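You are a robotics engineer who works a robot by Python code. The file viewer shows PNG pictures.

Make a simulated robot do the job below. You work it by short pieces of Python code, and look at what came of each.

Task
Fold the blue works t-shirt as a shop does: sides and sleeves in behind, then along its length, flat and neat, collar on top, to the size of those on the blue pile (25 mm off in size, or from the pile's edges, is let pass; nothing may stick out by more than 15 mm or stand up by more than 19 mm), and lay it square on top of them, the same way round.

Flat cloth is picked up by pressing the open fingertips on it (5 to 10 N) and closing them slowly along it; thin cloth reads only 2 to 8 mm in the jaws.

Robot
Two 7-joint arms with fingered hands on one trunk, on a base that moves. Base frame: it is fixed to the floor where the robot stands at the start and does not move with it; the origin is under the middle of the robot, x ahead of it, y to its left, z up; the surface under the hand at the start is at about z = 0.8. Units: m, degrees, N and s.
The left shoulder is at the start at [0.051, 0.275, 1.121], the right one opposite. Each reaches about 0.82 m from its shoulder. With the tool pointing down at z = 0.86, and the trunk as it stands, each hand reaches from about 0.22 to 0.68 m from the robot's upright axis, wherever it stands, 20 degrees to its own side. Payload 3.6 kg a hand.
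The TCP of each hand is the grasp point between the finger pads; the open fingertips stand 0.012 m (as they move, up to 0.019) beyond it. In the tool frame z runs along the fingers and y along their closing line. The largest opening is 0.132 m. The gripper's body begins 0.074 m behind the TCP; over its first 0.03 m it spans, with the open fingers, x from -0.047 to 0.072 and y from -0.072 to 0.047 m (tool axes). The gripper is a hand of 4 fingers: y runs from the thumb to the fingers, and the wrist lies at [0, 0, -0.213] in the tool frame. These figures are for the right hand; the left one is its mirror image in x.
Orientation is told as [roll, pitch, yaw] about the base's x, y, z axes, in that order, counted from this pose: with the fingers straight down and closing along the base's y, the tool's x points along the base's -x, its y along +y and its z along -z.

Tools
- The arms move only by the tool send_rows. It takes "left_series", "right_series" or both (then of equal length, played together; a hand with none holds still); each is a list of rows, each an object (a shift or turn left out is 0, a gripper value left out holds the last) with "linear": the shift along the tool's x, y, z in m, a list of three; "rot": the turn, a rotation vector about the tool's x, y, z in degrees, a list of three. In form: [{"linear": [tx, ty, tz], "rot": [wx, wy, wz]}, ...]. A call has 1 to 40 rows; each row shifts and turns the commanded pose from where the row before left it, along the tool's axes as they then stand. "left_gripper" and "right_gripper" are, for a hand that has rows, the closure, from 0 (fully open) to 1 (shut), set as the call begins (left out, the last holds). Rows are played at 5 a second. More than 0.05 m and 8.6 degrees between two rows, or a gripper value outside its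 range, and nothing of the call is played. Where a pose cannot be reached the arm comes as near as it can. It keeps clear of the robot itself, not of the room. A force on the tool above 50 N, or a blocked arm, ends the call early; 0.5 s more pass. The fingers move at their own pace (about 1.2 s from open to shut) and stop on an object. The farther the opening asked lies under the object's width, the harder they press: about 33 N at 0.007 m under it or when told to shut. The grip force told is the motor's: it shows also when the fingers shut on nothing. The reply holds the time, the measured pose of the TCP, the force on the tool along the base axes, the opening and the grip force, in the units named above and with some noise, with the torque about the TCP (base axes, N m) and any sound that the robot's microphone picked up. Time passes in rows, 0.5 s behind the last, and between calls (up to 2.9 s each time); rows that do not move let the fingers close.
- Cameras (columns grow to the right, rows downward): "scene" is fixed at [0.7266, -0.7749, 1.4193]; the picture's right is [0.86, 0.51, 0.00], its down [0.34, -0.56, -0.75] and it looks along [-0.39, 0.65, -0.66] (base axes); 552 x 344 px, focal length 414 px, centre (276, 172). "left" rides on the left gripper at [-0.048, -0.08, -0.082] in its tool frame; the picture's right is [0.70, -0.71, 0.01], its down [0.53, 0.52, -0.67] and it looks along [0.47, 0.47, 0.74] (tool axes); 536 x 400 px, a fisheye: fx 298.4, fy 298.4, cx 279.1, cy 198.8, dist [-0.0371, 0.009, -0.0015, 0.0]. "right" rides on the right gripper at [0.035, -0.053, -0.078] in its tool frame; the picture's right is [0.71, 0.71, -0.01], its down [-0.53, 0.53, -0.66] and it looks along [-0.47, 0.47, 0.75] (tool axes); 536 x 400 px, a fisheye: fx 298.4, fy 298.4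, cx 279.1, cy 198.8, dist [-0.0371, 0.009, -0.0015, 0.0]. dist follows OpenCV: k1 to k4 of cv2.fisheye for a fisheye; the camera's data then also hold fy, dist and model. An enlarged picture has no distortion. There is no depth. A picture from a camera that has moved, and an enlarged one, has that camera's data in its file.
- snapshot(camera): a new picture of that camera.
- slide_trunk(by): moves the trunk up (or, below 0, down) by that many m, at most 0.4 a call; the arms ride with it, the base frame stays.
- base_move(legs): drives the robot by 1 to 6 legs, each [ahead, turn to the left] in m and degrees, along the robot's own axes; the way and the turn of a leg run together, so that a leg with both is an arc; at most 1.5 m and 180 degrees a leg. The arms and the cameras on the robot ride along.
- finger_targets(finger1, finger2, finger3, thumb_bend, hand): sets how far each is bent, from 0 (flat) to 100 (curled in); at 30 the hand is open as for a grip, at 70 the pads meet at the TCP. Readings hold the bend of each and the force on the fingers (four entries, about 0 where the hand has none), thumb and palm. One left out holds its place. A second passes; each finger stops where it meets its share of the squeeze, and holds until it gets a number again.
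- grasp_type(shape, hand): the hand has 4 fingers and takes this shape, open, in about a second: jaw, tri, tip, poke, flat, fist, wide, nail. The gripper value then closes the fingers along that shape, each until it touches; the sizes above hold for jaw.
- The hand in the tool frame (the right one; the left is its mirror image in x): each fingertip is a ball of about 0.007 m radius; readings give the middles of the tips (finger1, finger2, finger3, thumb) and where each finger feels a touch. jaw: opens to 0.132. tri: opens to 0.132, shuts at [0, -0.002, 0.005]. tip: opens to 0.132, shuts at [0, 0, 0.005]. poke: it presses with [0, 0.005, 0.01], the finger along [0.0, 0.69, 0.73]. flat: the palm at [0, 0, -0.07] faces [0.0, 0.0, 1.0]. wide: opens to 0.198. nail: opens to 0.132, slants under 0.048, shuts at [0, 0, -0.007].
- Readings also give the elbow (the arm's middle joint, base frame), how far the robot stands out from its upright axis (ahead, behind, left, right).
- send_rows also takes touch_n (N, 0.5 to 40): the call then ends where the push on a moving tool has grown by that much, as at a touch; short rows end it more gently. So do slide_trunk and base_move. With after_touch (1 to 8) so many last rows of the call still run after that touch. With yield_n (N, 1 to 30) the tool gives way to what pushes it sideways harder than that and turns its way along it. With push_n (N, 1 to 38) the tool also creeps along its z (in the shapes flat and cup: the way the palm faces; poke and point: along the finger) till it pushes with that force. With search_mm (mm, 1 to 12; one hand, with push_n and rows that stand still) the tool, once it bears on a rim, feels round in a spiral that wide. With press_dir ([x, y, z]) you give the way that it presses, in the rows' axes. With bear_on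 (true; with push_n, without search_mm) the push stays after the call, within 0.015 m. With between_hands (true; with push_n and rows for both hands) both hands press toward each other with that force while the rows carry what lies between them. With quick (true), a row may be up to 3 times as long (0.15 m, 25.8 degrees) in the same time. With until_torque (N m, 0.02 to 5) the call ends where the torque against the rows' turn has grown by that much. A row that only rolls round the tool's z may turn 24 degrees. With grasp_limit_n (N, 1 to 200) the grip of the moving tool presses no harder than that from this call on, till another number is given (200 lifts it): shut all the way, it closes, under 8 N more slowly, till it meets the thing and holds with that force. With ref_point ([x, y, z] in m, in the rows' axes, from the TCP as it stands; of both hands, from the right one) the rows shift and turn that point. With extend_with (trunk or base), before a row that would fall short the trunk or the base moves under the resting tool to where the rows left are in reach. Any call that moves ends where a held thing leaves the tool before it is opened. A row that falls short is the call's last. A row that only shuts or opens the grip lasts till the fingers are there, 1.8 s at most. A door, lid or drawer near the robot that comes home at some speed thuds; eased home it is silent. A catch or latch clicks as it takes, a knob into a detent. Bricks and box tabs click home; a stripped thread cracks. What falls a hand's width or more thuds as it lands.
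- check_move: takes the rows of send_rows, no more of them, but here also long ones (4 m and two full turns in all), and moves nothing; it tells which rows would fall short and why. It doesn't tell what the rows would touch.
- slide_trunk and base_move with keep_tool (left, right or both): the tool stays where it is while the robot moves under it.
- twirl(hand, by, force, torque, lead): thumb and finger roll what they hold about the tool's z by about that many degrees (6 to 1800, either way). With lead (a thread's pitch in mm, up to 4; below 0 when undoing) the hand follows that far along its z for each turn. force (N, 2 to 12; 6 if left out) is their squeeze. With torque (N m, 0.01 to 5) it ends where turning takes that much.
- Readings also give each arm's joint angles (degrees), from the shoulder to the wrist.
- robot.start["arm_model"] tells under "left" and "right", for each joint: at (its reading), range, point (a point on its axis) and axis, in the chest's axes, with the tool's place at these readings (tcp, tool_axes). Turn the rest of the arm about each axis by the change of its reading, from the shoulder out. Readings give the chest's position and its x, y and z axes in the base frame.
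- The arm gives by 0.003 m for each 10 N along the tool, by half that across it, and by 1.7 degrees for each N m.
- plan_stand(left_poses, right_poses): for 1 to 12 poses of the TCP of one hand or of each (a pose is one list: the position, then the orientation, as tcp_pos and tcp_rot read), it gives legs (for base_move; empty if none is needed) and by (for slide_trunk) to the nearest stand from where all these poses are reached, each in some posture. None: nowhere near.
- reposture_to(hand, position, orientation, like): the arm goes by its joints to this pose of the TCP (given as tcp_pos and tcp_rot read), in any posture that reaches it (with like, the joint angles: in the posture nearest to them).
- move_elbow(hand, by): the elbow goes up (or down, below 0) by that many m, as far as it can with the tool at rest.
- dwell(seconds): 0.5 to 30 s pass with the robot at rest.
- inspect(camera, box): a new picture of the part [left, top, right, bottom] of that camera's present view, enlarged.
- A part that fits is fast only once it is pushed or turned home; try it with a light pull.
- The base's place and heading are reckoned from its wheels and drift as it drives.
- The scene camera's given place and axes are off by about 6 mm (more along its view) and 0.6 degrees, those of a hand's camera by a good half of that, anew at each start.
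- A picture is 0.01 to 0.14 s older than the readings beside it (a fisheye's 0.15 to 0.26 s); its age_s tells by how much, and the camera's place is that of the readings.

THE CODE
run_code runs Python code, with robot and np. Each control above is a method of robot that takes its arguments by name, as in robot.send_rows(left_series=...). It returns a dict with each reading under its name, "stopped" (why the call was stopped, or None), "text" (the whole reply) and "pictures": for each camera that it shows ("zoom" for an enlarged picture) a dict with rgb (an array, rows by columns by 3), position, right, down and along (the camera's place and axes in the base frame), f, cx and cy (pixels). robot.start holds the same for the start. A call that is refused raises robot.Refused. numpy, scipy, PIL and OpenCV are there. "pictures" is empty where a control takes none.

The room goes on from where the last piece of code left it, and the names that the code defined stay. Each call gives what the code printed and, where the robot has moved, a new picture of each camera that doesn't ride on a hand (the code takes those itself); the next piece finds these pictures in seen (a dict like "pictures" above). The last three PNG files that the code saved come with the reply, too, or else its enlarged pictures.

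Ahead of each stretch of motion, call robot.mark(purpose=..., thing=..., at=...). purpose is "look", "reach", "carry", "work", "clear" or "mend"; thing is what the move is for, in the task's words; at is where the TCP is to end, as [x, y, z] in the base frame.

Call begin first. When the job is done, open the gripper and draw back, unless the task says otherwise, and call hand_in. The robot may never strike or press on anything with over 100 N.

Request:
begin()

```text
The code runs in /workdir/runs/start0.
t: 0.0
left_tcp_pos: [0.417, -0.0105, 1.0675]
left_tcp_rot: [0.0, 0.0, -0.6]
left_ft_force: [0.0, 0.0, 0.0]
left_torque: [0.0, 0.0, 0.0]
left_opening: 0.1319
left_grip_force: 0.1
left_shape: jaw
left_bend: [30.0, 30.0, 30.0, 30.0]
left_finger forces: [0.0, 0.0, 0.1, 0.0, 0.0, 0.1]
left_fingertips: [[-0.073, 0.0001, 0.0053], [-0.0005, 0.0734, 0.0051], [0.0733, 0.0, 0.0053], [0.0002, -0.0724, 0.005]]
left_joint angles: [103.4, 23.4, -57.8, 82.2, -80.0, 107.1, -7.3]
left_elbow: [0.3562, 0.2579, 1.1929]
right_tcp_pos: [0.3979, -0.4532, 1.0554]
right_tcp_rot: [0.4, -0.1, 0.3]
right_ft_force: [0.0, 0.0, 0.0]
right_torque: [0.0, 0.0, 0.0]
right_opening: 0.1319
right_grip_force: 0.0
right_shape: jaw
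right_bend: [30.0, 30.0, 30.0, 30.0]
right_finger forces: [0.0, 0.1, 0.0, 0.0, 0.0, 0.0]
right_fingertips: [[0.072, 0.0005, 0.0048], [0.0004, 0.0718, 0.0046], [-0.072, -0.0003, 0.0047], [0.0001, -0.0732, 0.0045]]
right_joint angles: [58.4, 89.1, -27.6, 102.1, -77.4, 112.2, 121.6]
right_elbow: [0.1568, -0.5701, 1.154]
trunk travel left (down, up): [-0.375, 0.301]
robot x, y, heading: [0.002, 0.0018, -0.0]
stands out: [0.5, 0.25, 0.35, 0.63]
chest position: [0.0113, -0.0001, 1.0978]
chest axes: [[0.9987, 0.0, -0.0502], [0.0, 1.0, 0.0001], [0.0502, -0.0001, 0.9987]]
at 0 s; pictures: scene
```

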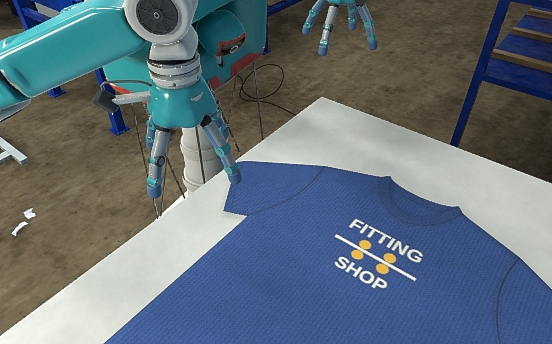

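```python
from PIL import Image
import json
print(robot.start.keys())
print(robot.start['arm_model'])
P={}
for c in ['scene','left','right']:
    r=robot.snapshot(camera=c)
    p=r['pictures'][c];P[c]=p
    print({k:v for k,v in p.items() if k!='rgb'})
    Image.fromarray(p['rgb']).resize((p['rgb'].shape[1]*2,p['rgb'].shape[0]*2),Image.LANCZOS).save(f'{c}.png')
```

```text
dict_keys(['stopped', 'text', 't', 'left_tcp_pos', 'left_tcp_rot', 'left_ft_force', 'left_torque', 'left_opening', 'left_grip_force', 'left_shape', 'left_bend', 'left_finger forces', 'left_fingertips', 'left_joint angles', 'left_elbow', 'right_tcp_pos', 'right_tcp_rot', 'right_ft_force', 'right_torque', 'right_opening', 'right_grip_force', 'right_shape', 'right_bend', 'right_finger forces', 'right_fingertips', 'right_joint angles', 'right_elbow', 'trunk travel left (down, up)', 'robot x, y, heading', 'stands out', 'chest position', 'chest axes', 'pictures', 'arm_model'])
{'left': {'at': [103.44, 23.43, -57.8, 82.24, -79.97, 107.06, -7.26], 'range': [[-66.0, 170.0], [-23.0, 147.0], [-147.0, 147.0], [2.0, 144.0], [-164.0, 164.0], [-115.0, 115.0], [-172.0, 172.0]], 'point': [[0.019, 0.2146, 0.0015], [0.0385, 0.2754, 0.0251], [0.129, 0.2787, 0.0489], [0.3391, 0.2584, 0.1121], [0.376, 0.1757, 0.1459], [0.3949, -0.0102, 0.2044], [0.3976, -0.0102, 0.1495]], 'axis': [[0.0003, -0.9554, -0.2955], [-0.2332, -0.2874, 0.929], [-0.9666, -0.0356, -0.2536], [0.2538, -0.2669, -0.9297], [-0.0963, 0.9495, -0.2988], [0.9919, 0.1163, 0.0501], [-0.0505, 0.0002, 0.9987]], 'slides': [False, False, False, False, False, False, False], 'tcp': [0.4056, -0.0103, -0.0082], 'tool_axes': [[-0.9987, 0.0101, -0.0505], [0.0101, 1.0, 0.0003], [0.0505, -0.0002, -0.9987]]}, 'right': {'at': [58.41, 89.07, -27.55, 102.13, -77.4, 112.23, 121.6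], 'range': [[-66.0, 170.0], [-23.0, 147.0], [-147.0, 147.0], [2.0, 144.0], [-164.0, 164.0], [-115.0, 115.0], [-172.0, 172.0]], 'point': [[0.019, -0.2145, 0.0015], [0.0361, -0.2797, 0.0106], [0.0609, -0.3692, 0.0224], [0.1432, -0.5695, 0.0632], [0.2263, -0.5501, 0.1086], [0.3759, -0.4547, 0.1914], [0.3789, -0.4543, 0.1365]], 'axis': [[-0.0003, -0.9553, 0.2956], [-0.5232, -0.2518, -0.8142], [0.2648, -0.9561, 0.1255], [-0.4761, -0.0165, 0.8792], [0.7642, 0.4869, 0.423], [-0.5285, 0.8487, -0.0221], [0.0532, 0.0071, -0.9986]], 'slides': [False, False, False, False, False, False, False], 'tcp': [0.3872, -0.4532, -0.0212], 'tool_axes': [[-0.9986, -0.0058, -0.0532], [-0.0062, 1.0, 0.0067], [0.0532, 0.0071, -0.9986]]}}
{'position': array([ 0.7266, -0.7749,  1.4193]), 'right': array([0.8587, 0.5124, 0.    ]), 'down': array([ 0.337 , -0.5648, -0.7533]), 'along': array([-0.386 ,  0.6469, -0.6577]), 'f': 413.5, 'cx': 276.0, 'cy': 172.0, 'age_s': 0.02}
{'position': array([ 0.4633, -0.0911,  1.1492]), 'right': array([-0.7094, -0.7048, -0.0061]), 'down': array([-0.5273,  0.525 ,  0.6681]), 'along': array([-0.4676,  0.4772, -0.744 ]), 'f': 298.4, 'cx': 279.1, 'cy': 198.8, 'fy': 298.4, 'dist': array([-0.0371,  0.009 , -0.0015,  0.    ]), 'model': 'fisheye', 'age_s': 0.182}
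{'position': array([ 0.3633, -0.5071,  1.133 ]), 'right': array([-0.7086,  0.7055,  0.0085]), 'down': array([0.5296, 0.5237, 0.6674]), 'along': array([ 0.4663,  0.4774, -0.7447]), 'f': 298.4, 'cx': 279.1, 'cy': 198.8, 'fy': 298.4, 'dist': array([-0.0371,  0.009 , -0.0015,  0.    ]), 'model': 'fisheye', 'age_s': 0.223}
at 0 s; pictures: scene.png, left.png, right.png
```

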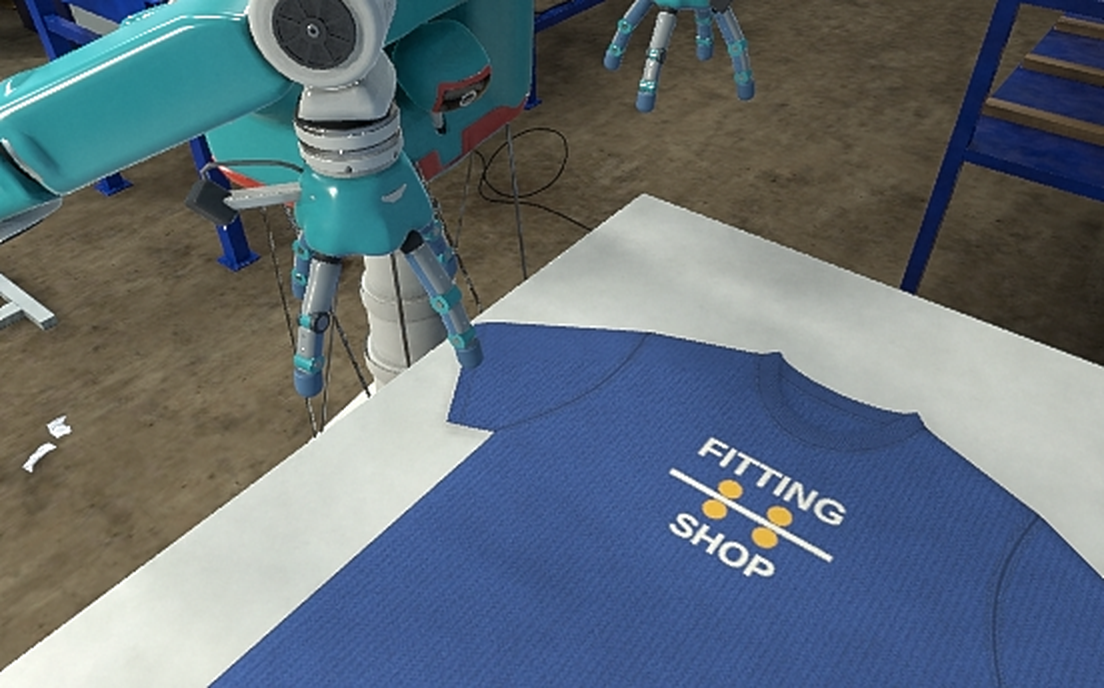

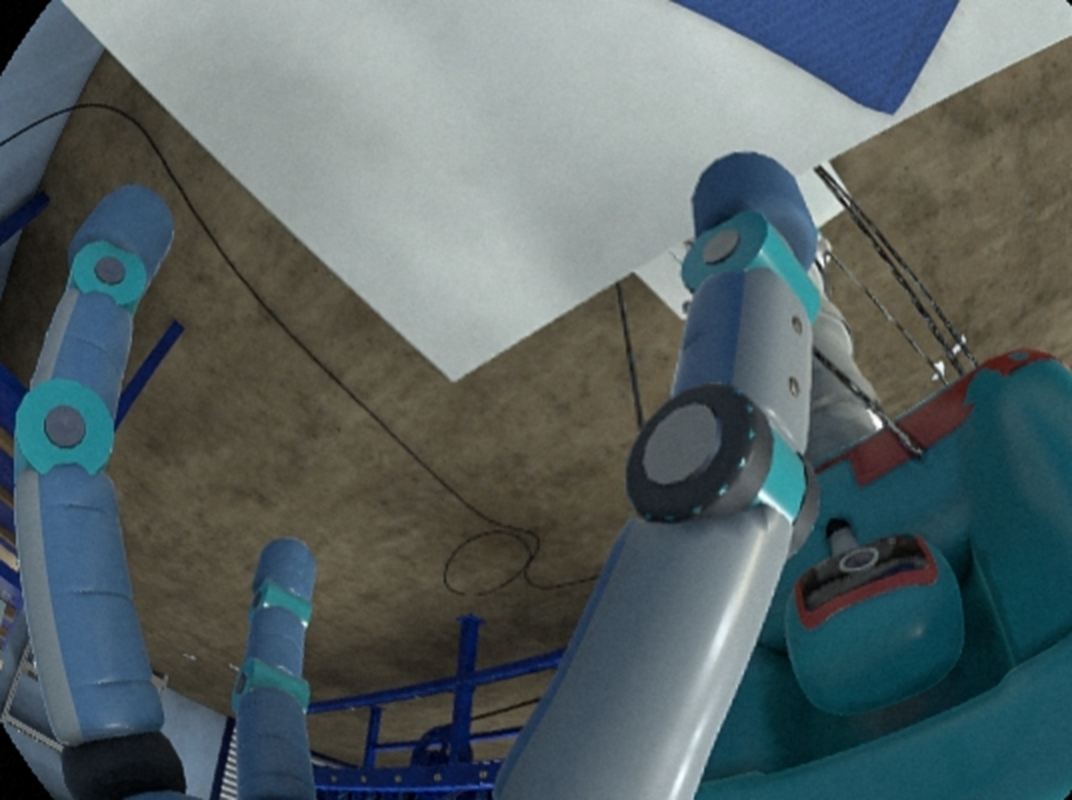

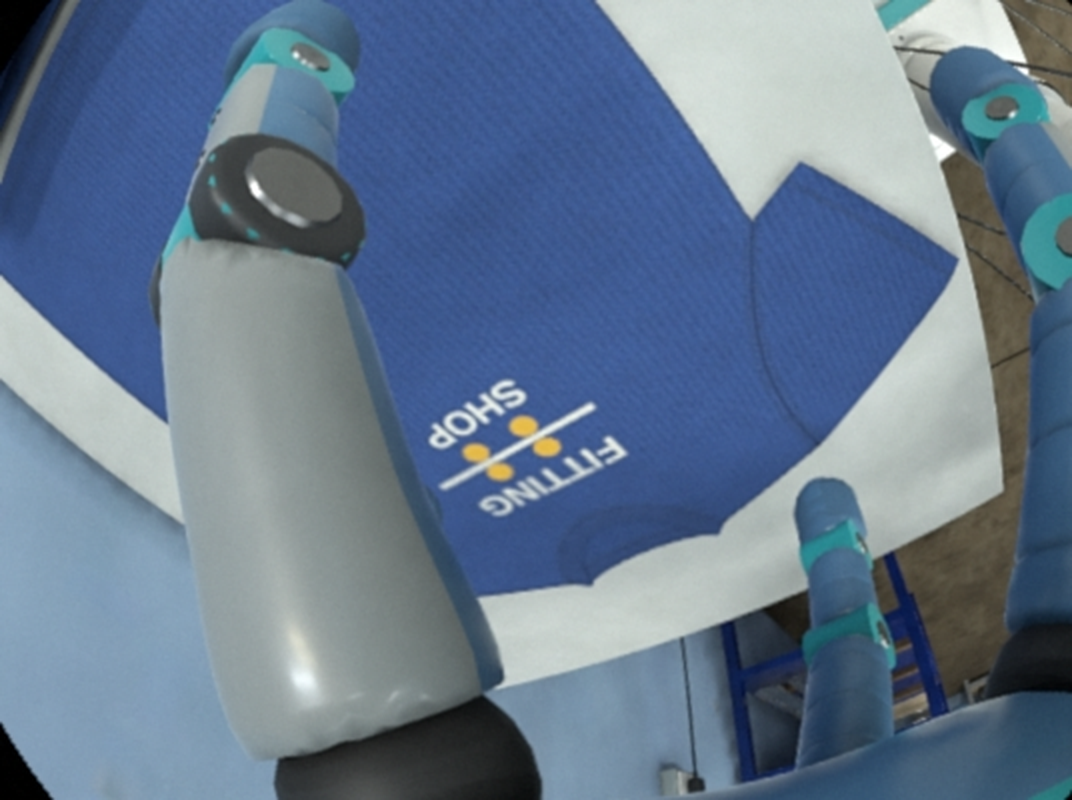

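```python
import cv2
from scipy.spatial.transform import Rotation as Rot
def proj(p,X):
    X=np.asarray(X,float)
    d=X-p['position']
    x=d@p['right'];y=d@p['down'];z=d@p['along']
    if p.get('model')=='fisheye':
        r=np.hypot(x,y);th=np.arctan2(r,z);k=p['dist']
        td=th*(1+k[0]*th**2+k[1]*th**4+k[2]*th**6+k[3]*th**8)
        s=td/np.maximum(r,1e-9)
        u=p['cx']+p['f']*x*s;v=p['cy']+p.get('fy',p['f'])*y*s
        bad=th>1.35
    else:
        u=p['cx']+p['f']*x/z;v=p['cy']+p['f']*y/z;bad=z<=0
    return np.stack([np.where(bad,-1e4,u),np.where(bad,-1e4,v)],-1)
def ray(p,u,v):
    x=(u-p['cx'])/p['f'];y=(v-p['cy'])/p.get('fy',p['f'])
    if p.get('model')=='fisheye':
        td=np.hypot(x,y);th=td;k=p['dist']
        for i in range(20):
            th=td/(1+k[0]*th**2+k[1]*th**4+k[2]*th**6+k[3]*th**8)
        s=np.sin(th)/max(td,1e-9);d=x*s*p['right']+y*s*p['down']+np.cos(th)*p['along']
    else: d=x*p['right']+y*p['down']+p['along']
    return d/np.linalg.norm(d)
def bp(p,u,v,z=0.8):
    d=ray(p,u,v);return p['position']+d*(z-p['position'][2])/d[2]
def tri(obs):
    A=np.zeros((3,3));b=np.zeros(3)
    for p,u,v in obs:
        d=ray(p,u,v);M=np.eye(3)-np.outer(d,d);A+=M;b+=M@p['position']
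    X=np.linalg.solve(A,b)
    return X,[np.round(proj(p,X)-[u,v],1) for p,u,v in obs]
def ortho(p,xr=(0.1,1.3),yr=(-1.3,0.3),z=0.8,res=0.0015,grid=0.1,name=None):
    # image: up=+x, left=+y
    xs=np.arange(xr[1],xr[0],-res);ys=np.arange(yr[1],yr[0],-res)
    Y,X=np.meshgrid(ys,xs)
    uv=proj(p,np.stack([X,Y,np.full_like(X,z)],-1)).astype(np.float32)
    im=cv2.remap(np.ascontiguousarray(p['rgb']),uv[...,0],uv[...,1],cv2.INTER_CUBIC)
    if grid:
        ov=im.copy()
        for x in np.arange(np.ceil(xr[0]/grid)*grid,xr[1],grid):
            r=int(round((xr[1]-x)/res));cv2.line(ov,(0,r),(im.shape[1],r),(255,255,0),1);cv2.putText(im,f'{x:.2f}',(2,r-2),0,0.4,(255,60,60),1)
        for y in np.arange(np.ceil(yr[0]/grid)*grid,yr[1],grid):
            c=int(round((yr[1]-y)/res));cv2.line(ov,(c,0),(c,im.shape[0]),(255,255,0),1);cv2.putText(im,f'{y:.2f}',(c+2,12),0,0.4,(255,60,60),1)
        im=cv2.addWeighted(im,0.75,ov,0.25,0)
    if name: Image.fromarray(im).save(name)
    return im
ortho(P['scene'],name='a.png');ortho(P['right'],name='b.png');ortho(P['left'],name='c.png')
s,l,r=P['scene'],P['left'],P['right']
print(tri([(s,643/2,194/2),(l,454/2,381/2),(r,1003/2,490/2)]))
print(tri([(s,447/2,422/2),(r,801/2,162/2)]))
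print(tri([(s,493/2,431/2),(r,753/2,219/2)]))
print(tri([(s,778/2,352/2),(r,720/2,534/2)]))
print(tri([(s,917/2,413/2),(r,592/2,585/2)]))
```

```text
(array([0.30829354, 0.1800036 , 0.80134294]), [array([-0.1,  0.1]), array([1.5, 3. ]), array([-2. ,  0.1])])
(array([ 0.33093364, -0.32341145,  0.79685497]), [array([ 0., -0.]), array([ 0. , -0.1])])
(array([ 0.37941705, -0.31133066,  0.79793526]), [array([-0.2,  0.3]), array([0.3, 0.5])])
(array([ 0.58835884, -0.04534577,  0.79849232]), [array([-0., -0.]), array([ 0., -0.])])
(array([ 0.74493006, -0.06514764,  0.79789449]), [array([-0.2,  0.8]), array([0.4, 0.6])])
at 0 s; pictures: a.png, b.png, c.png
```

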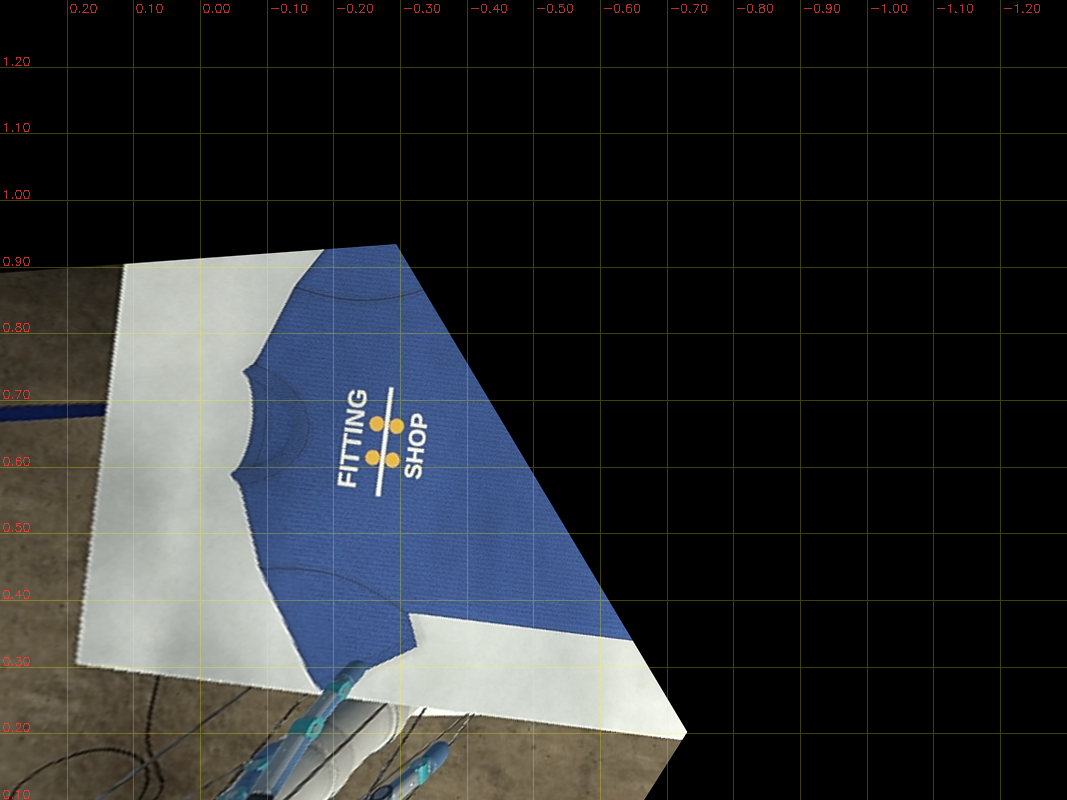

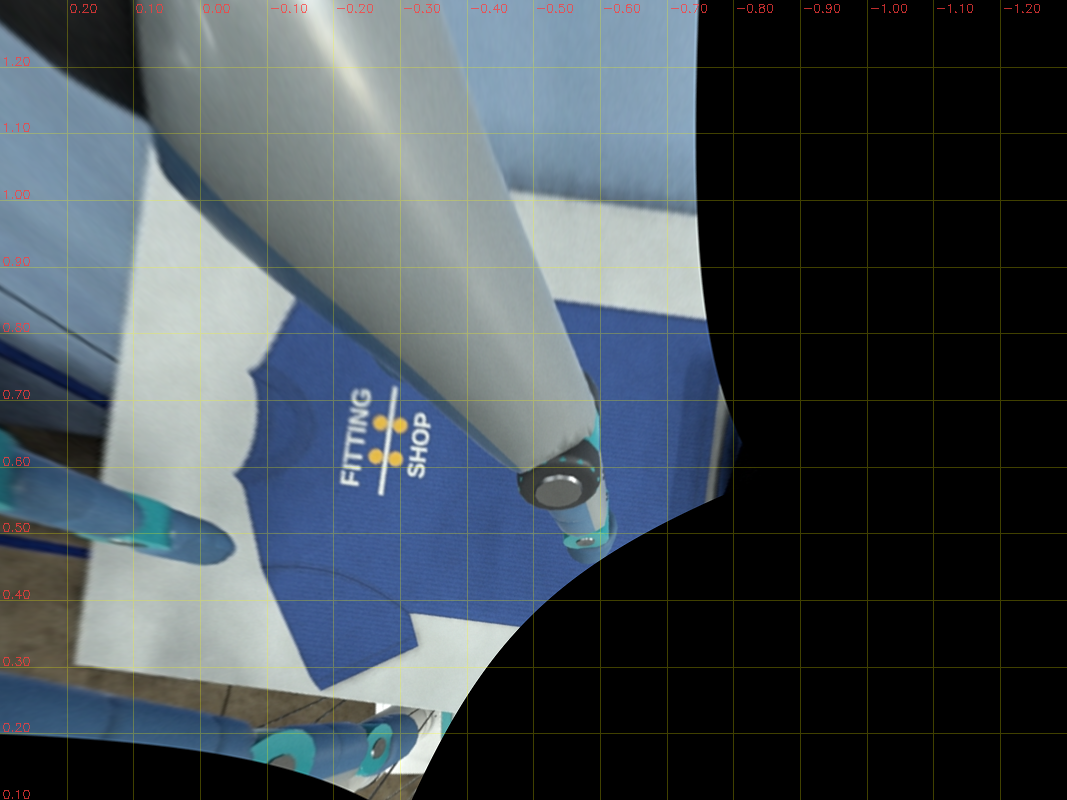

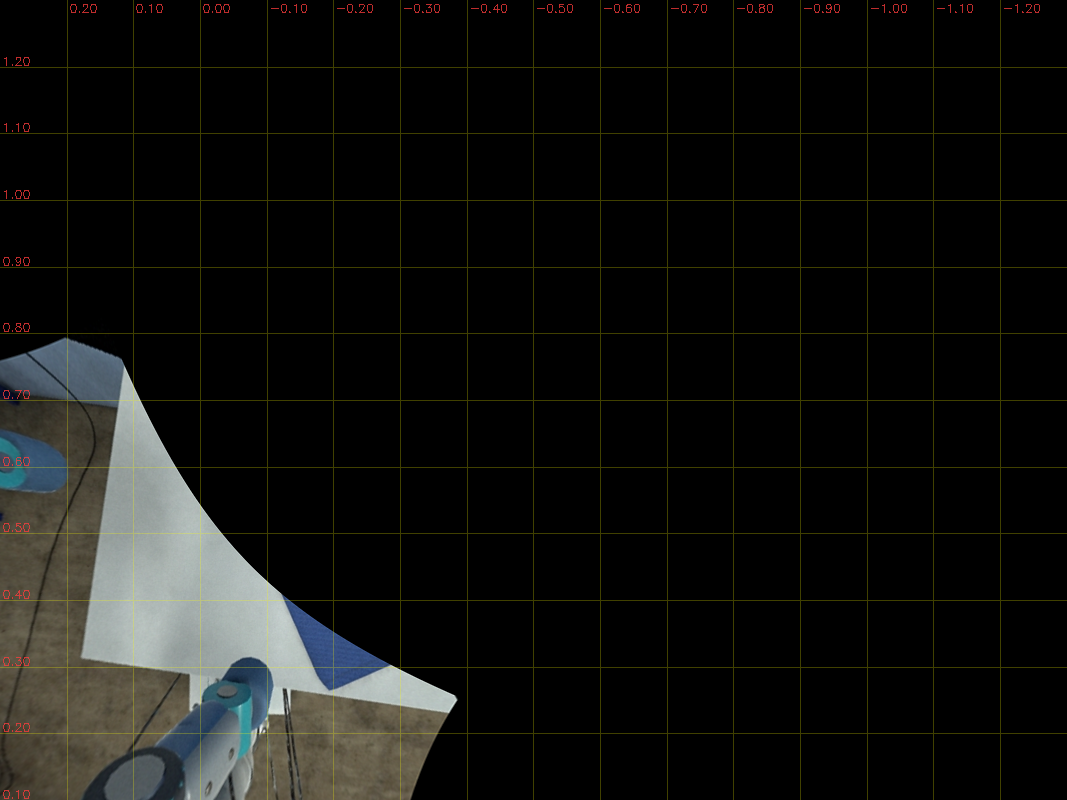

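```python
z=robot.inspect(camera='scene',box=[360,160,480,240])['pictures']['zoom'];Image.fromarray(z['rgb']).save('a.png');print(z['rgb'].shape,{k:v for k,v in z.items() if k!='rgb'})
z=robot.inspect(camera='right',box=[0,0,140,140])['pictures']['zoom'];Image.fromarray(z['rgb']).save('b.png');print(z['rgb'].shape,{k:v for k,v in z.items() if k!='rgb'})
```

```text
(344, 552, 3) {'position': array([ 0.7266, -0.7749,  1.4193]), 'right': array([0.8587, 0.5124, 0.    ]), 'down': array([ 0.337 , -0.5648, -0.7533]), 'along': array([-0.386 ,  0.6469, -0.6577]), 'f': 1778.0, 'cx': -343.2, 'cy': 51.6, 'age_s': 0.02}
(536, 536, 3) {'position': array([ 0.3633, -0.5071,  1.133 ]), 'right': array([-0.7086,  0.7055,  0.0085]), 'down': array([0.5296, 0.5237, 0.6674]), 'along': array([ 0.4663,  0.4774, -0.7447]), 'f': 278.2, 'cx': 596.4, 'cy': 596.4, 'age_s': 0.223}
at 0 s; pictures: a.png, b.png
```

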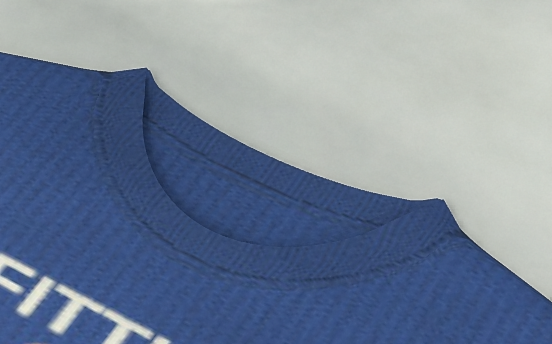

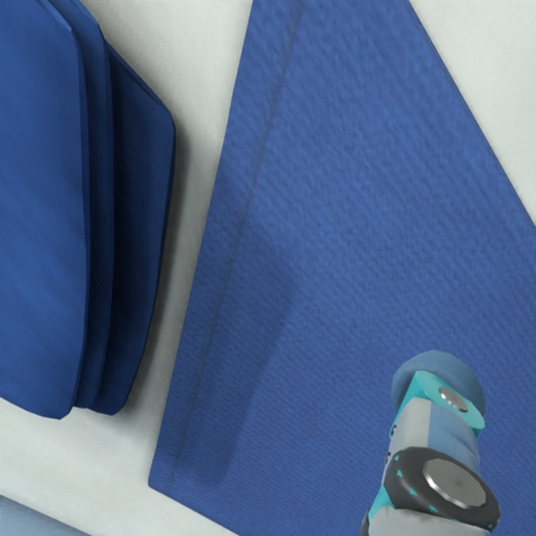

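```python
z=robot.inspect(camera='right',box=[0,0,140,140])['pictures']['zoom']
ortho(z,name='a.png')
z2=robot.inspect(camera='right',box=[0,0,536,400])['pictures']['zoom'];Image.fromarray(z2['rgb']).save('b.png');print(z2['rgb'].shape,{k:v for k,v in z2.items() if k!='rgb'})
z3=robot.inspect(camera='right',box=[0,0,200,200])['pictures']['zoom'];Image.fromarray(z3['rgb']).save('c.png');print(z3['rgb'].shape,{k:v for k,v in z3.items() if k!='rgb'})
```

```text
(536, 536, 3) {'position': array([ 0.3633, -0.5071,  1.133 ]), 'right': array([-0.7086,  0.7055,  0.0085]), 'down': array([0.5296, 0.5237, 0.6674]), 'along': array([ 0.4663,  0.4774, -0.7447]), 'f': 125.0, 'cx': 267.8, 'cy': 267.8, 'age_s': 0.223}
(536, 536, 3) {'position': array([ 0.3633, -0.5071,  1.133 ]), 'right': array([-0.7086,  0.7055,  0.0085]), 'down': array([0.5296, 0.5237, 0.6674]), 'along': array([ 0.4663,  0.4774, -0.7447]), 'f': 249.2, 'cx': 534.2, 'cy': 534.2, 'age_s': 0.223}
at 0 s; pictures: a.png, b.png, c.png
```

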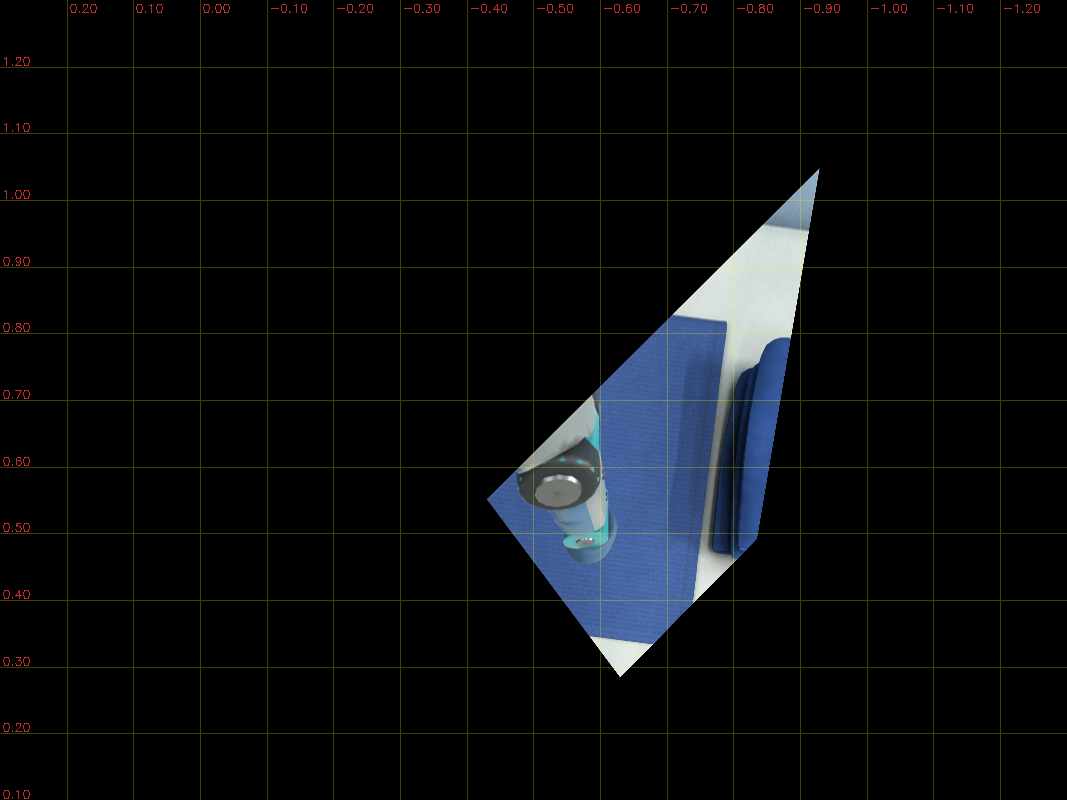

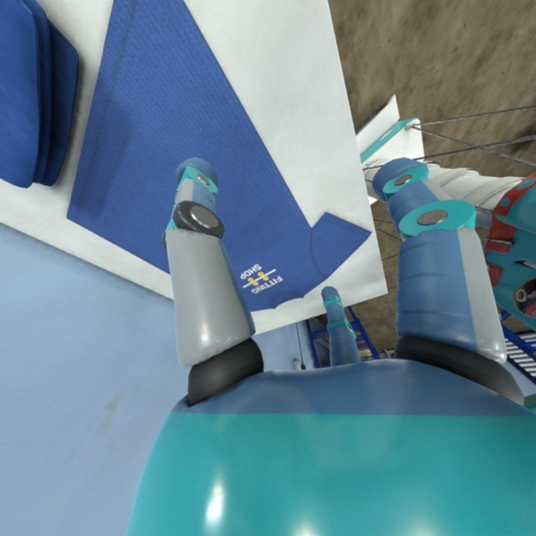

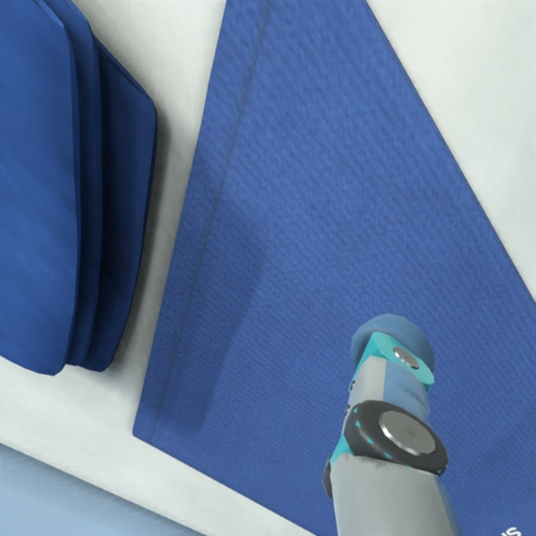

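```python
TH=np.radians(-7.2)
U=np.array([np.cos(TH),np.sin(TH),0]);V=np.array([-np.sin(TH),np.cos(TH),0]);Z=np.array([0,0,1.])
def T2B(u,v,z): return u*U+v*V+z*Z
def B2T(p): return np.array([np.dot(p,U),np.dot(p,V),p[2]])
for nm,(p,u,v) in dict(col1=(s,778/2,352/2),col2=(s,917/2,413/2),arm=(s,493/2,431/2),slv=(s,447/2,422/2),sltip=(r,958/2,260/2),sh=(r,820/2,443/2),hemfar=(z,150,484),hem2=(z,253,0),side=(z,408,0),corner=(s,643/2,194/2),edge=(s,0,672/2),pile1=(z,175,125),pile2=(z,120,412)).items():
    print(nm,B2T(bp(p,u,v,0.799)).round(4))
def q(L,R):
    try:
        a=robot.plan_stand(left_poses=L,right_poses=R);print(a['text'] if isinstance(a,dict) else a)
    except Exception as e: print('ERR',e)
q([list(T2B(0.535,-0.03,0.81))+[0,0,83]],[list(T2B(0.535,-0.66,0.81))+[0,0,83]])
q([list(T2B(0.80,-0.03,0.81))+[0,0,83]],[list(T2B(0.80,-0.66,0.81))+[0,0,83]])
q([list(T2B(0.80,-0.9,0.87))+[0,0,0]],[list(T2B(0.57,-0.9,0.87))+[0,0,0]])
z4=robot.inspect(camera='left',box=[0,0,536,400])['pictures']['zoom'];Image.fromarray(z4['rgb']).resize((1072,1072),Image.LANCZOS).save('a.png')
Image.fromarray(z2['rgb']).resize((1072,1072),Image.LANCZOS).save('b.png')
```

```text
col1 [0.5896 0.0282 0.799 ]
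col2 [0.7469 0.03   0.799 ]
arm [ 0.416  -0.2611  0.799 ]
slv [ 0.3704 -0.2808  0.799 ]
sltip [ 0.2851 -0.1438  0.799 ]
sh [ 0.4559 -0.0339  0.799 ]
hemfar [ 0.9071 -0.6802  0.799 ]
hem2 [ 0.4842 -0.6835  0.799 ]
side [ 0.4168 -0.6318  0.799 ]
corner [0.2813 0.2213 0.799 ]
edge [ 0.2803 -0.6928  0.799 ]
pile1 [ 0.5695 -0.7028  0.799 ]
pile2 [ 0.8279 -0.7085  0.799 ]
legs: [[0.0, -63.4], [0.1677, 0.0], [0.0, 63.4]]
by: 0.0
legs: None
by: None
legs: [[0.0, -85.2], [0.9031, 0.0], [0.0, 55.2]]
by: 0.1
at 0 s; pictures: scene, a.png, b.png
```

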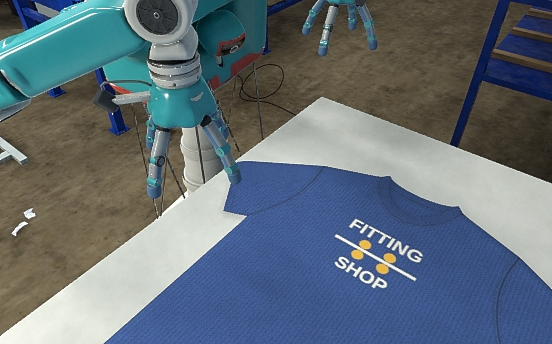

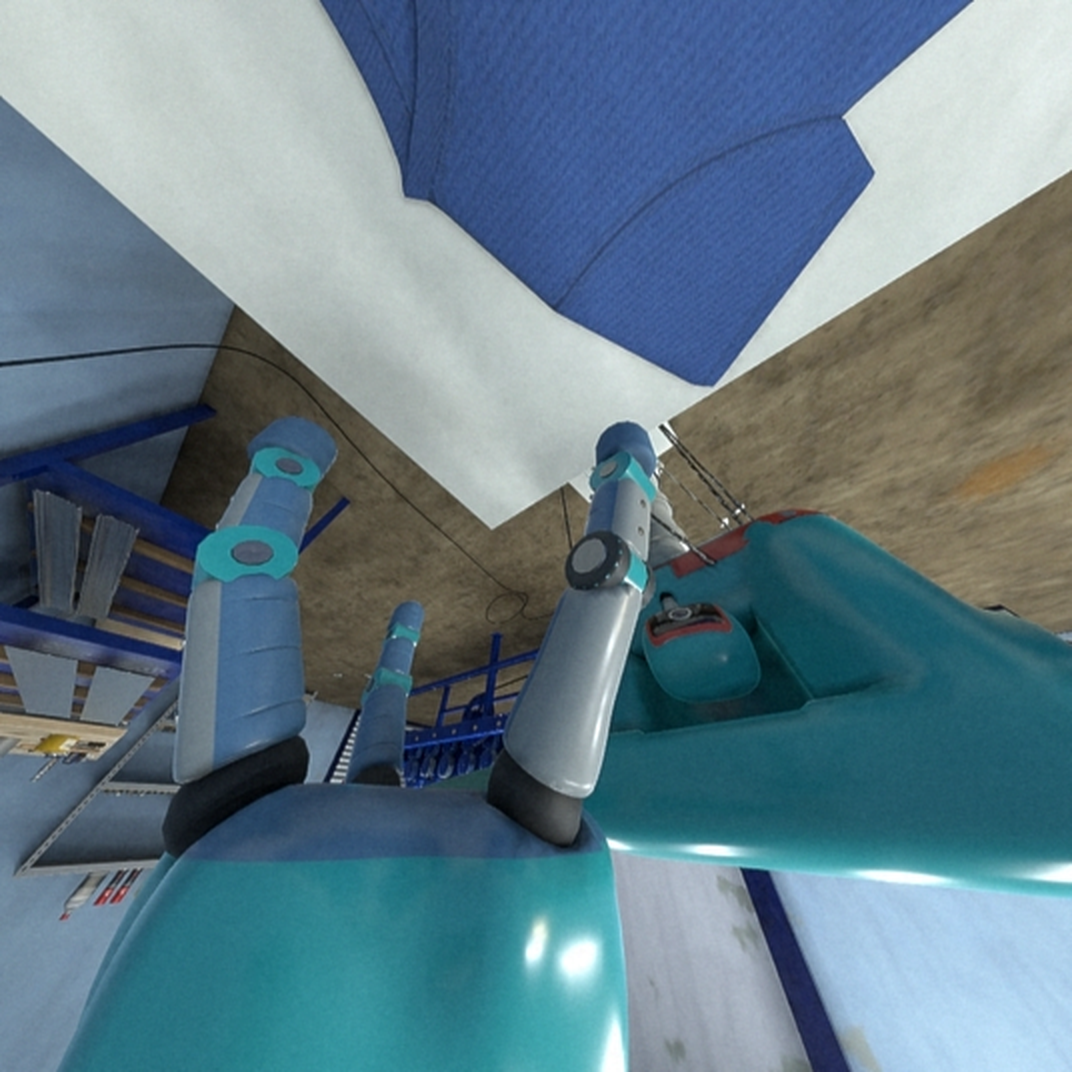

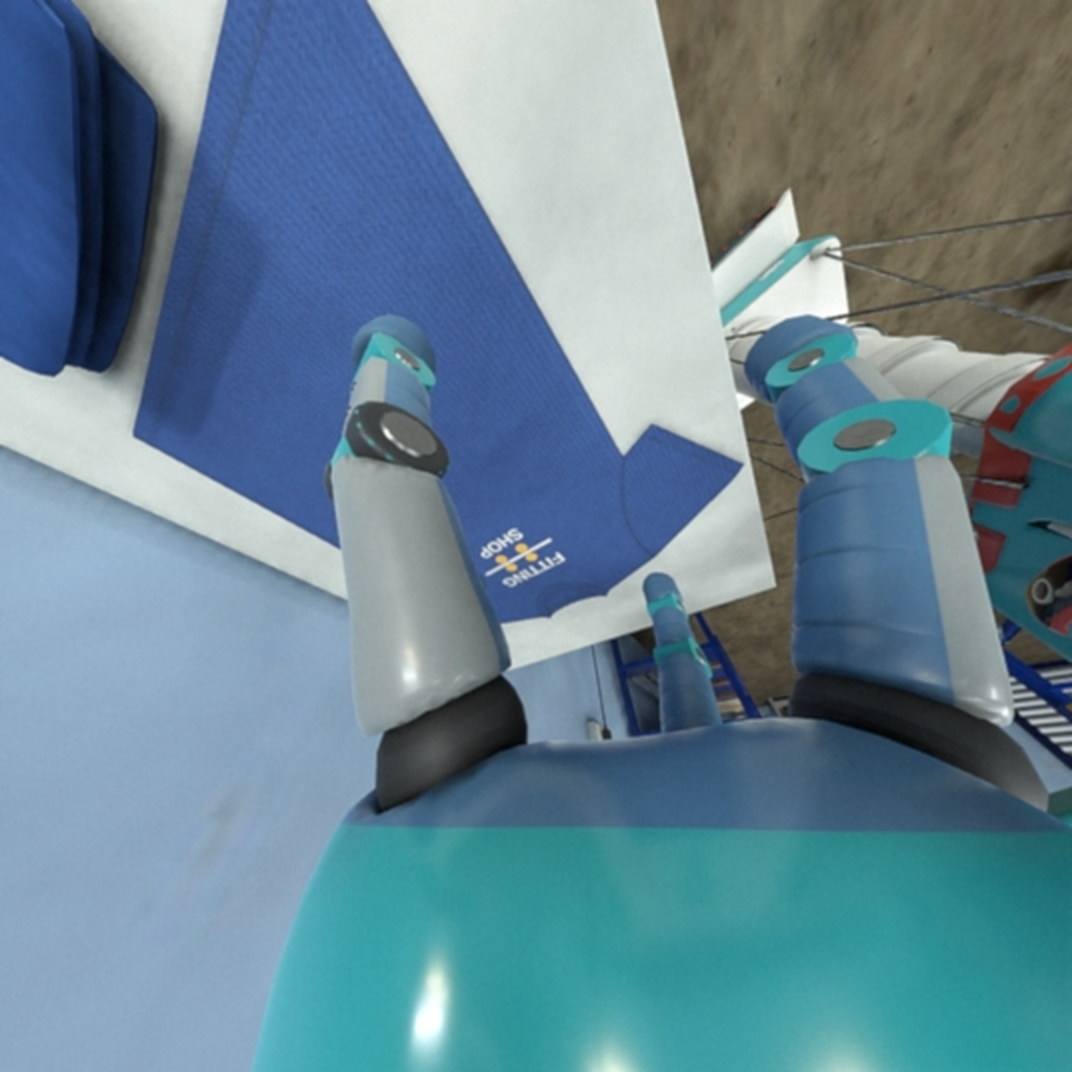

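```python
AM=robot.start['arm_model']
R0=np.diag([-1.,1,-1])
def rpy2R(rpy): return Rot.from_euler('xyz',rpy,degrees=True).as_matrix()@R0
def R2rpy(R): return Rot.from_matrix(R@R0.T).as_euler('xyz',degrees=True)
def fk(h,q):
    m=AM[h];R=np.eye(3);t=np.zeros(3);pts=[];axs=[]
    for i in range(7):
        a=np.array(m['axis'][i]);a/=np.linalg.norm(a);p=np.array(m['point'][i])
        pts.append(R@p+t);axs.append(R@a)
        Ri=Rot.from_rotvec(a*np.radians(q[i]-m['at'][i])).as_matrix()
        t=R@(p-Ri@p)+t;R=R@Ri
    return R@np.array(m['tcp'])+t,R@np.array(m['tool_axes']).T,np.array(pts),np.array(axs)
def ik(h,p,R,q0,it=150):
    q=np.array(q0,float);rg=np.array(AM[h]['range']);mid=rg.mean(1);hw=(rg[:,1]-rg[:,0])/2
    for k in range(it):
        pp,RR,pts,axs=fk(h,q)
        e=np.r_[p-pp,0.3*Rot.from_matrix(R@RR.T).as_rotvec()]
        J=np.vstack([np.cross(axs,pp-pts).T,0.3*axs.T])
        Jp=J.T@np.linalg.inv(J@J.T+1e-4*np.eye(6))
        g=-((q-mid)/hw)**5*0.15*(k<it-20)
        dq=Jp@e+(np.eye(7)-Jp@J)@g
        dq*=min(1,0.2/max(np.abs(dq).max(),1e-9))
        q=np.clip(q+np.degrees(dq),rg[:,0]+1,rg[:,1]-1)
    return q,np.linalg.norm(e[:3]),np.degrees(np.linalg.norm(e[3:])/0.3)
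CH=np.array(robot.start['chest position']);CA=np.array(robot.start['chest axes']).T
def ikr(h,p,rpy,q0=None,dz=0):
    # p in robot frame
    q,e,er=ik(h,CA.T@(np.array(p)-CH-[0,0,dz]),CA.T@rpy2R(rpy),q0 if q0 is not None else AM[h]['at'])
    el=CA@fk(h,q)[2][3]+CH+[0,0,dz]
    return q.round(0),round(e,4),round(er,1),el.round(2)
for p in [(0.5,0.31,0.81),(0.62,0.31,0.81),(0.66,0.31,0.81),(0.32,0.31,0.81),(0.55,0.31,1.08),(0.33,0.31,1.08)]:
  for yaw in (90,-90):
    print(p,yaw,ikr('left',p,[0,0,yaw]))
for zz in (0.1,0.2,0.3): print('base corner',bp(z2,395,95,zz).round(2),bp(z2,419,119,zz).round(2))
print(bp(s,25,165,0),bp(s,118,132,0),bp(s,55,97,0),bp(s,455,145,0.4),bp(s,455,145,0))
```

```text
(0.5, 0.31, 0.81) 90 (array([ 78.,  62., -86.,  92., -89.,  71.,  45.]), np.float64(0.0), np.float64(0.0), array([0.29, 0.48, 1.11]))
(0.5, 0.31, 0.81) -90 (array([  78.,   62.,  -85.,   92.,  -89.,   72., -135.]), np.float64(0.0), np.float64(0.0), array([0.29, 0.48, 1.11]))
(0.62, 0.31, 0.81) 90 (array([ 82.,  40., -86.,  45., -81.,  76.,  20.]), np.float64(0.0), np.float64(0.0), array([0.35, 0.38, 1.09]))
(0.62, 0.31, 0.81) -90 (array([  80.,   40.,  -82.,   45.,  -84.,   78., -160.]), np.float64(0.0), np.float64(0.0), array([0.35, 0.38, 1.08]))
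(0.66, 0.31, 0.81) 90 (array([ 82.,  26., -80.,  16., -84.,  80.,   5.]), np.float64(0.0127), np.float64(0.5), array([0.36, 0.31, 1.07]))
(0.66, 0.31, 0.81) -90 (array([  83.,   20.,  -78.,    4.,  -84.,   81., -171.]), np.float64(0.0125), np.float64(6.0), array([0.36, 0.28, 1.07]))
(0.32, 0.31, 0.81) 90 (array([  63.,   81.,  -77.,  135., -103.,   73.,   69.]), np.float64(0.0), np.float64(0.0), array([0.2 , 0.56, 1.11]))
(0.32, 0.31, 0.81) -90 (array([  64.,   81.,  -79.,  135., -103.,   72., -111.]), np.float64(0.0), np.float64(0.0), array([0.2 , 0.55, 1.12]))
(0.55, 0.31, 1.08) 90 (array([114.,  60., -98.,  69., -63.,  94.,  29.]), np.float64(0.0), np.float64(0.0), array([0.29, 0.43, 1.26]))
(0.55, 0.31, 1.08) -90 (array([ 109.,   60.,  -90.,   69.,  -67.,   97., -149.]), np.float64(0.0), np.float64(0.0), array([0.29, 0.43, 1.25]))
(0.33, 0.31, 1.08) 90 (array([114.,  91., -83., 125., -58.,  95.,  58.]), np.float64(0.0), np.float64(0.0), array([0.16, 0.54, 1.25]))
(0.33, 0.31, 1.08) -90 (array([ 111.,   91.,  -78.,  125.,  -59.,   96., -121.]), np.float64(0.0), np.float64(0.0), array([0.16, 0.54, 1.25]))
base corner [-0.25 -0.21  0.1 ] [-0.33 -0.03  0.1 ]
base corner [-0.19 -0.24  0.2 ] [-0.26 -0.08  0.2 ]
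base corner [-0.13 -0.27  0.3 ] [-0.19 -0.12  0.3 ]
[-1.28247173 -0.01473671  0.        ] [-1.08556782  0.45247545  0.        ] [-1.74137324  0.52023876  0.        ] [0.66582478 0.7420291  0.4       ] [0.64197499 1.33731179 0.        ]
at 0 s; pictures: none, as the robot has not moved
```

```python
zs=robot.inspect(camera='scene',box=[90,0,310,140])['pictures']['zoom'];Image.fromarray(zs['rgb']).resize((1104,688),Image.LANCZOS).save('a.png')
zl=robot.inspect(camera='left',box=[300,130,536,400])['pictures']['zoom'];Image.fromarray(zl['rgb']).resize((1072,1072),Image.LANCZOS).save('b.png')
print(tri([(s,467/2,97/2),(l,858/2,558/2)]))
for zz in (0.8,0.85,0.9): print(zz,bp(s,264,50,zz).round(2),bp(s,215,88,zz).round(2),bp(l,510,178,zz).round(2),bp(l,430,240,zz).round(2))
```

```text
(array([ 0.15981975, -0.02235525,  0.99139832]), [array([0.1, 0.5]), array([0.2, 0.9])])
0.8 [0.   0.36 0.8 ] [0.01 0.07 0.8 ] [-0.03 -0.21  0.8 ] [-0.05 -0.    0.8 ]
0.85 [0.06 0.27 0.85] [ 0.07 -0.    0.85] [ 0.04 -0.2   0.85] [ 0.02 -0.02  0.85]
0.9 [0.12 0.18 0.9 ] [ 0.13 -0.07  0.9 ] [ 0.11 -0.18  0.9 ] [ 0.1  -0.03  0.9 ]
at 0 s; pictures: a.png, b.png
```

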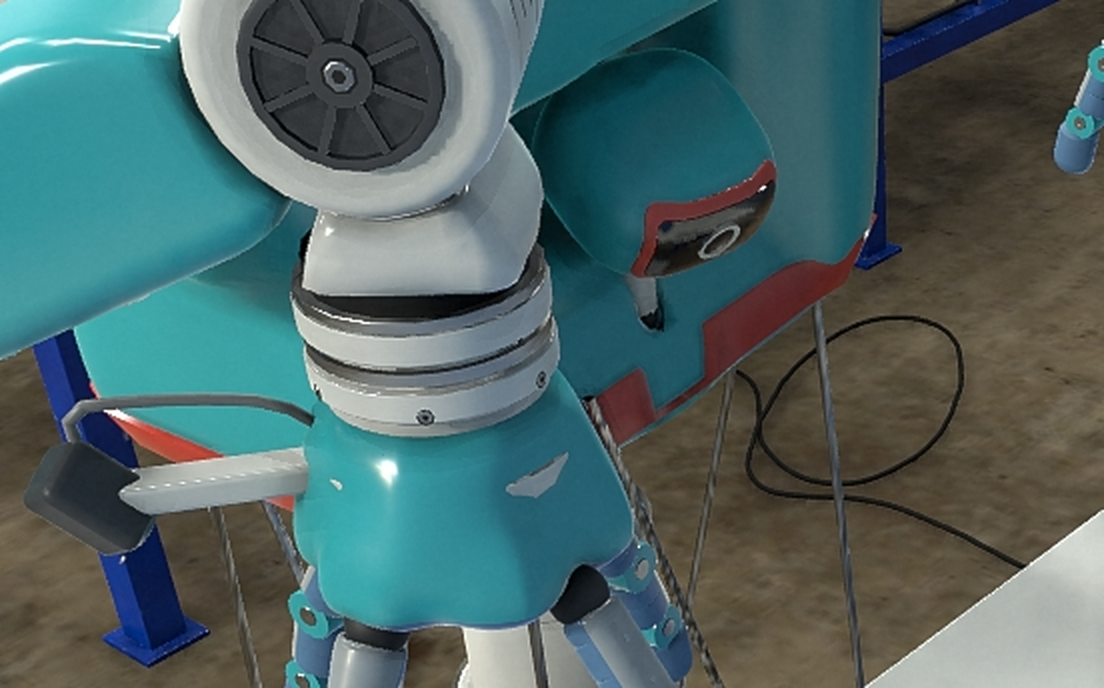

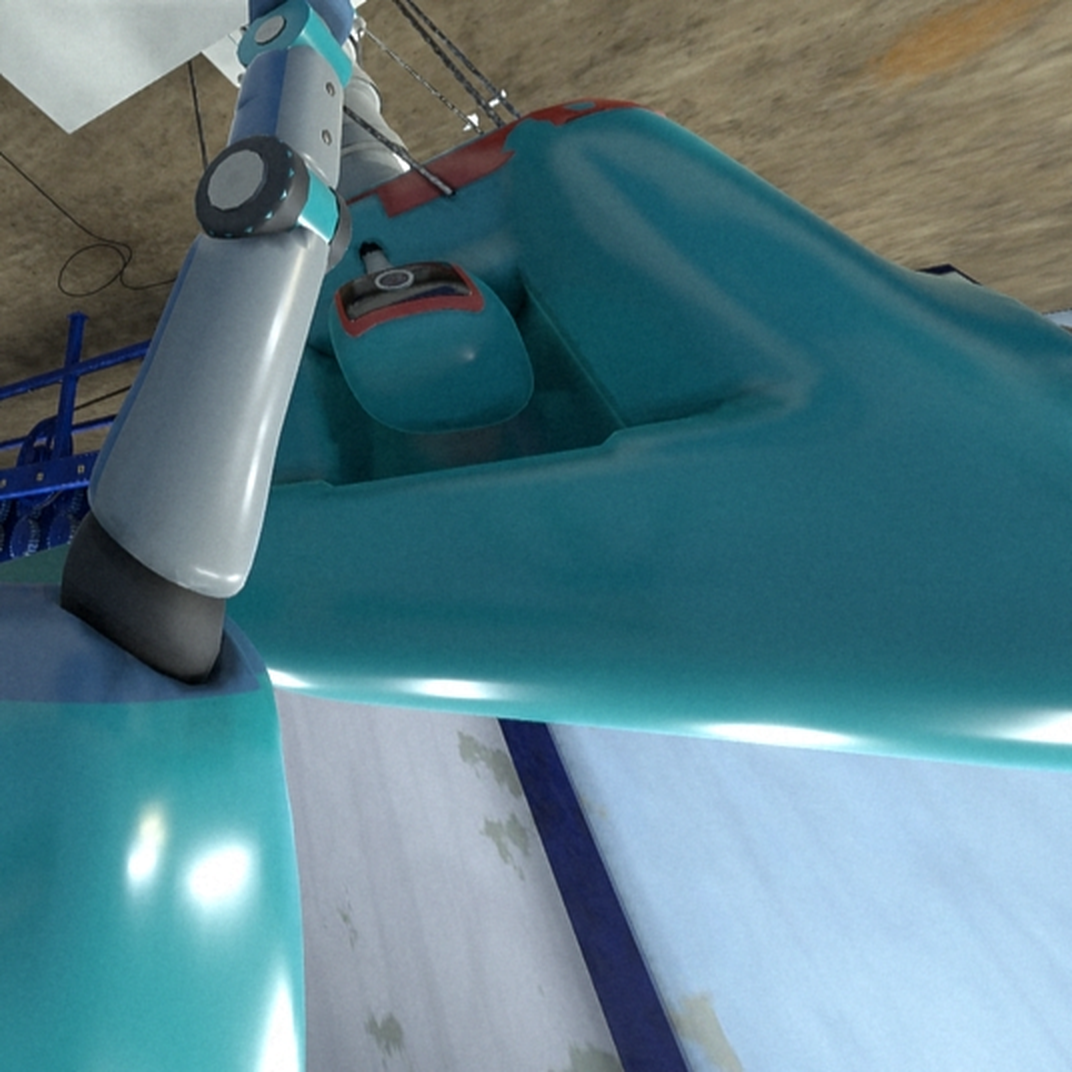

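```python
robot.mark(purpose='reach',thing='blue works t-shirt',at=[0.41,-0.40,1.067])
r=robot.base_move(legs=[[0,-90],[0.337,0],[0,82.8]])
print(r['text'])
def wide(c,box=[0,0,536,400]): return robot.inspect(camera=c,box=box)['pictures']['zoom']
def sv(p,name,k=2): Image.fromarray(p['rgb']).resize((p['rgb'].shape[1]*k,p['rgb'].shape[0]*k),Image.LANCZOS).save(name)
wr1=wide('right');wl1=wide('left');sv(wr1,'a.png');sv(wl1,'b.png')
fr1=robot.snapshot(camera='right')['pictures']['right'];fl1=robot.snapshot(camera='left')['pictures']['left'];sv(fr1,'c.png')
```

```text
t: 10.2
left_tcp_pos: [0.396, -0.4384, 1.0674]
left_tcp_rot: [0.0, 0.1, -10.8]
left_ft_force: [0.2, 0.0, 0.1]
left_torque: [0.01, 0.04, -0.01]
left_opening: 0.1319
left_grip_force: 0.1
left_shape: jaw
left_bend: [30.0, 30.0, 30.0, 30.0]
left_finger forces: [0.1, 0.0, 0.0, 0.0, 0.0, 0.0]
left_fingertips: [[-0.073, 0.0001, 0.0053], [-0.0005, 0.0734, 0.0051], [0.0733, 0.0, 0.0053], [0.0002, -0.0724, 0.005]]
left_joint angles: [103.4, 23.5, -57.8, 82.3, -79.9, 107.1, -7.2]
left_elbow: [0.383, -0.1631, 1.193]
right_tcp_pos: [0.2995, -0.8706, 1.0554]
right_tcp_rot: [0.4, -0.1, -9.8]
right_ft_force: [0.0, -0.1, 0.0]
right_torque: [0.01, 0.01, -0.01]
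right_opening: 0.1319
right_grip_force: 0.2
right_shape: jaw
right_bend: [30.0, 30.0, 30.0, 30.0]
right_finger forces: [0.0, 0.0, 0.0, 0.0, 0.0, 0.1]
right_fingertips: [[0.072, 0.0005, 0.0048], [0.0004, 0.0718, 0.0046], [-0.072, -0.0003, 0.0047], [0.0001, -0.0732, 0.0045]]
right_joint angles: [58.5, 89.0, -27.6, 102.1, -77.4, 112.3, 121.7]
right_elbow: [0.043, -0.9428, 1.154]
trunk travel left (down, up): [-0.375, 0.301]
robot x, y, heading: [-0.0162, -0.3542, -10.2]
stands out: [0.5, 0.26, 0.35, 0.63]
chest position: [-0.0011, -0.3569, 1.0978]
chest axes: [[0.9831, -0.1761, -0.0501], [0.1763, 0.9843, 0.0], [0.0494, -0.0088, 0.9987]]
at 10 s; pictures: scene, a.png, b.png, c.png
```

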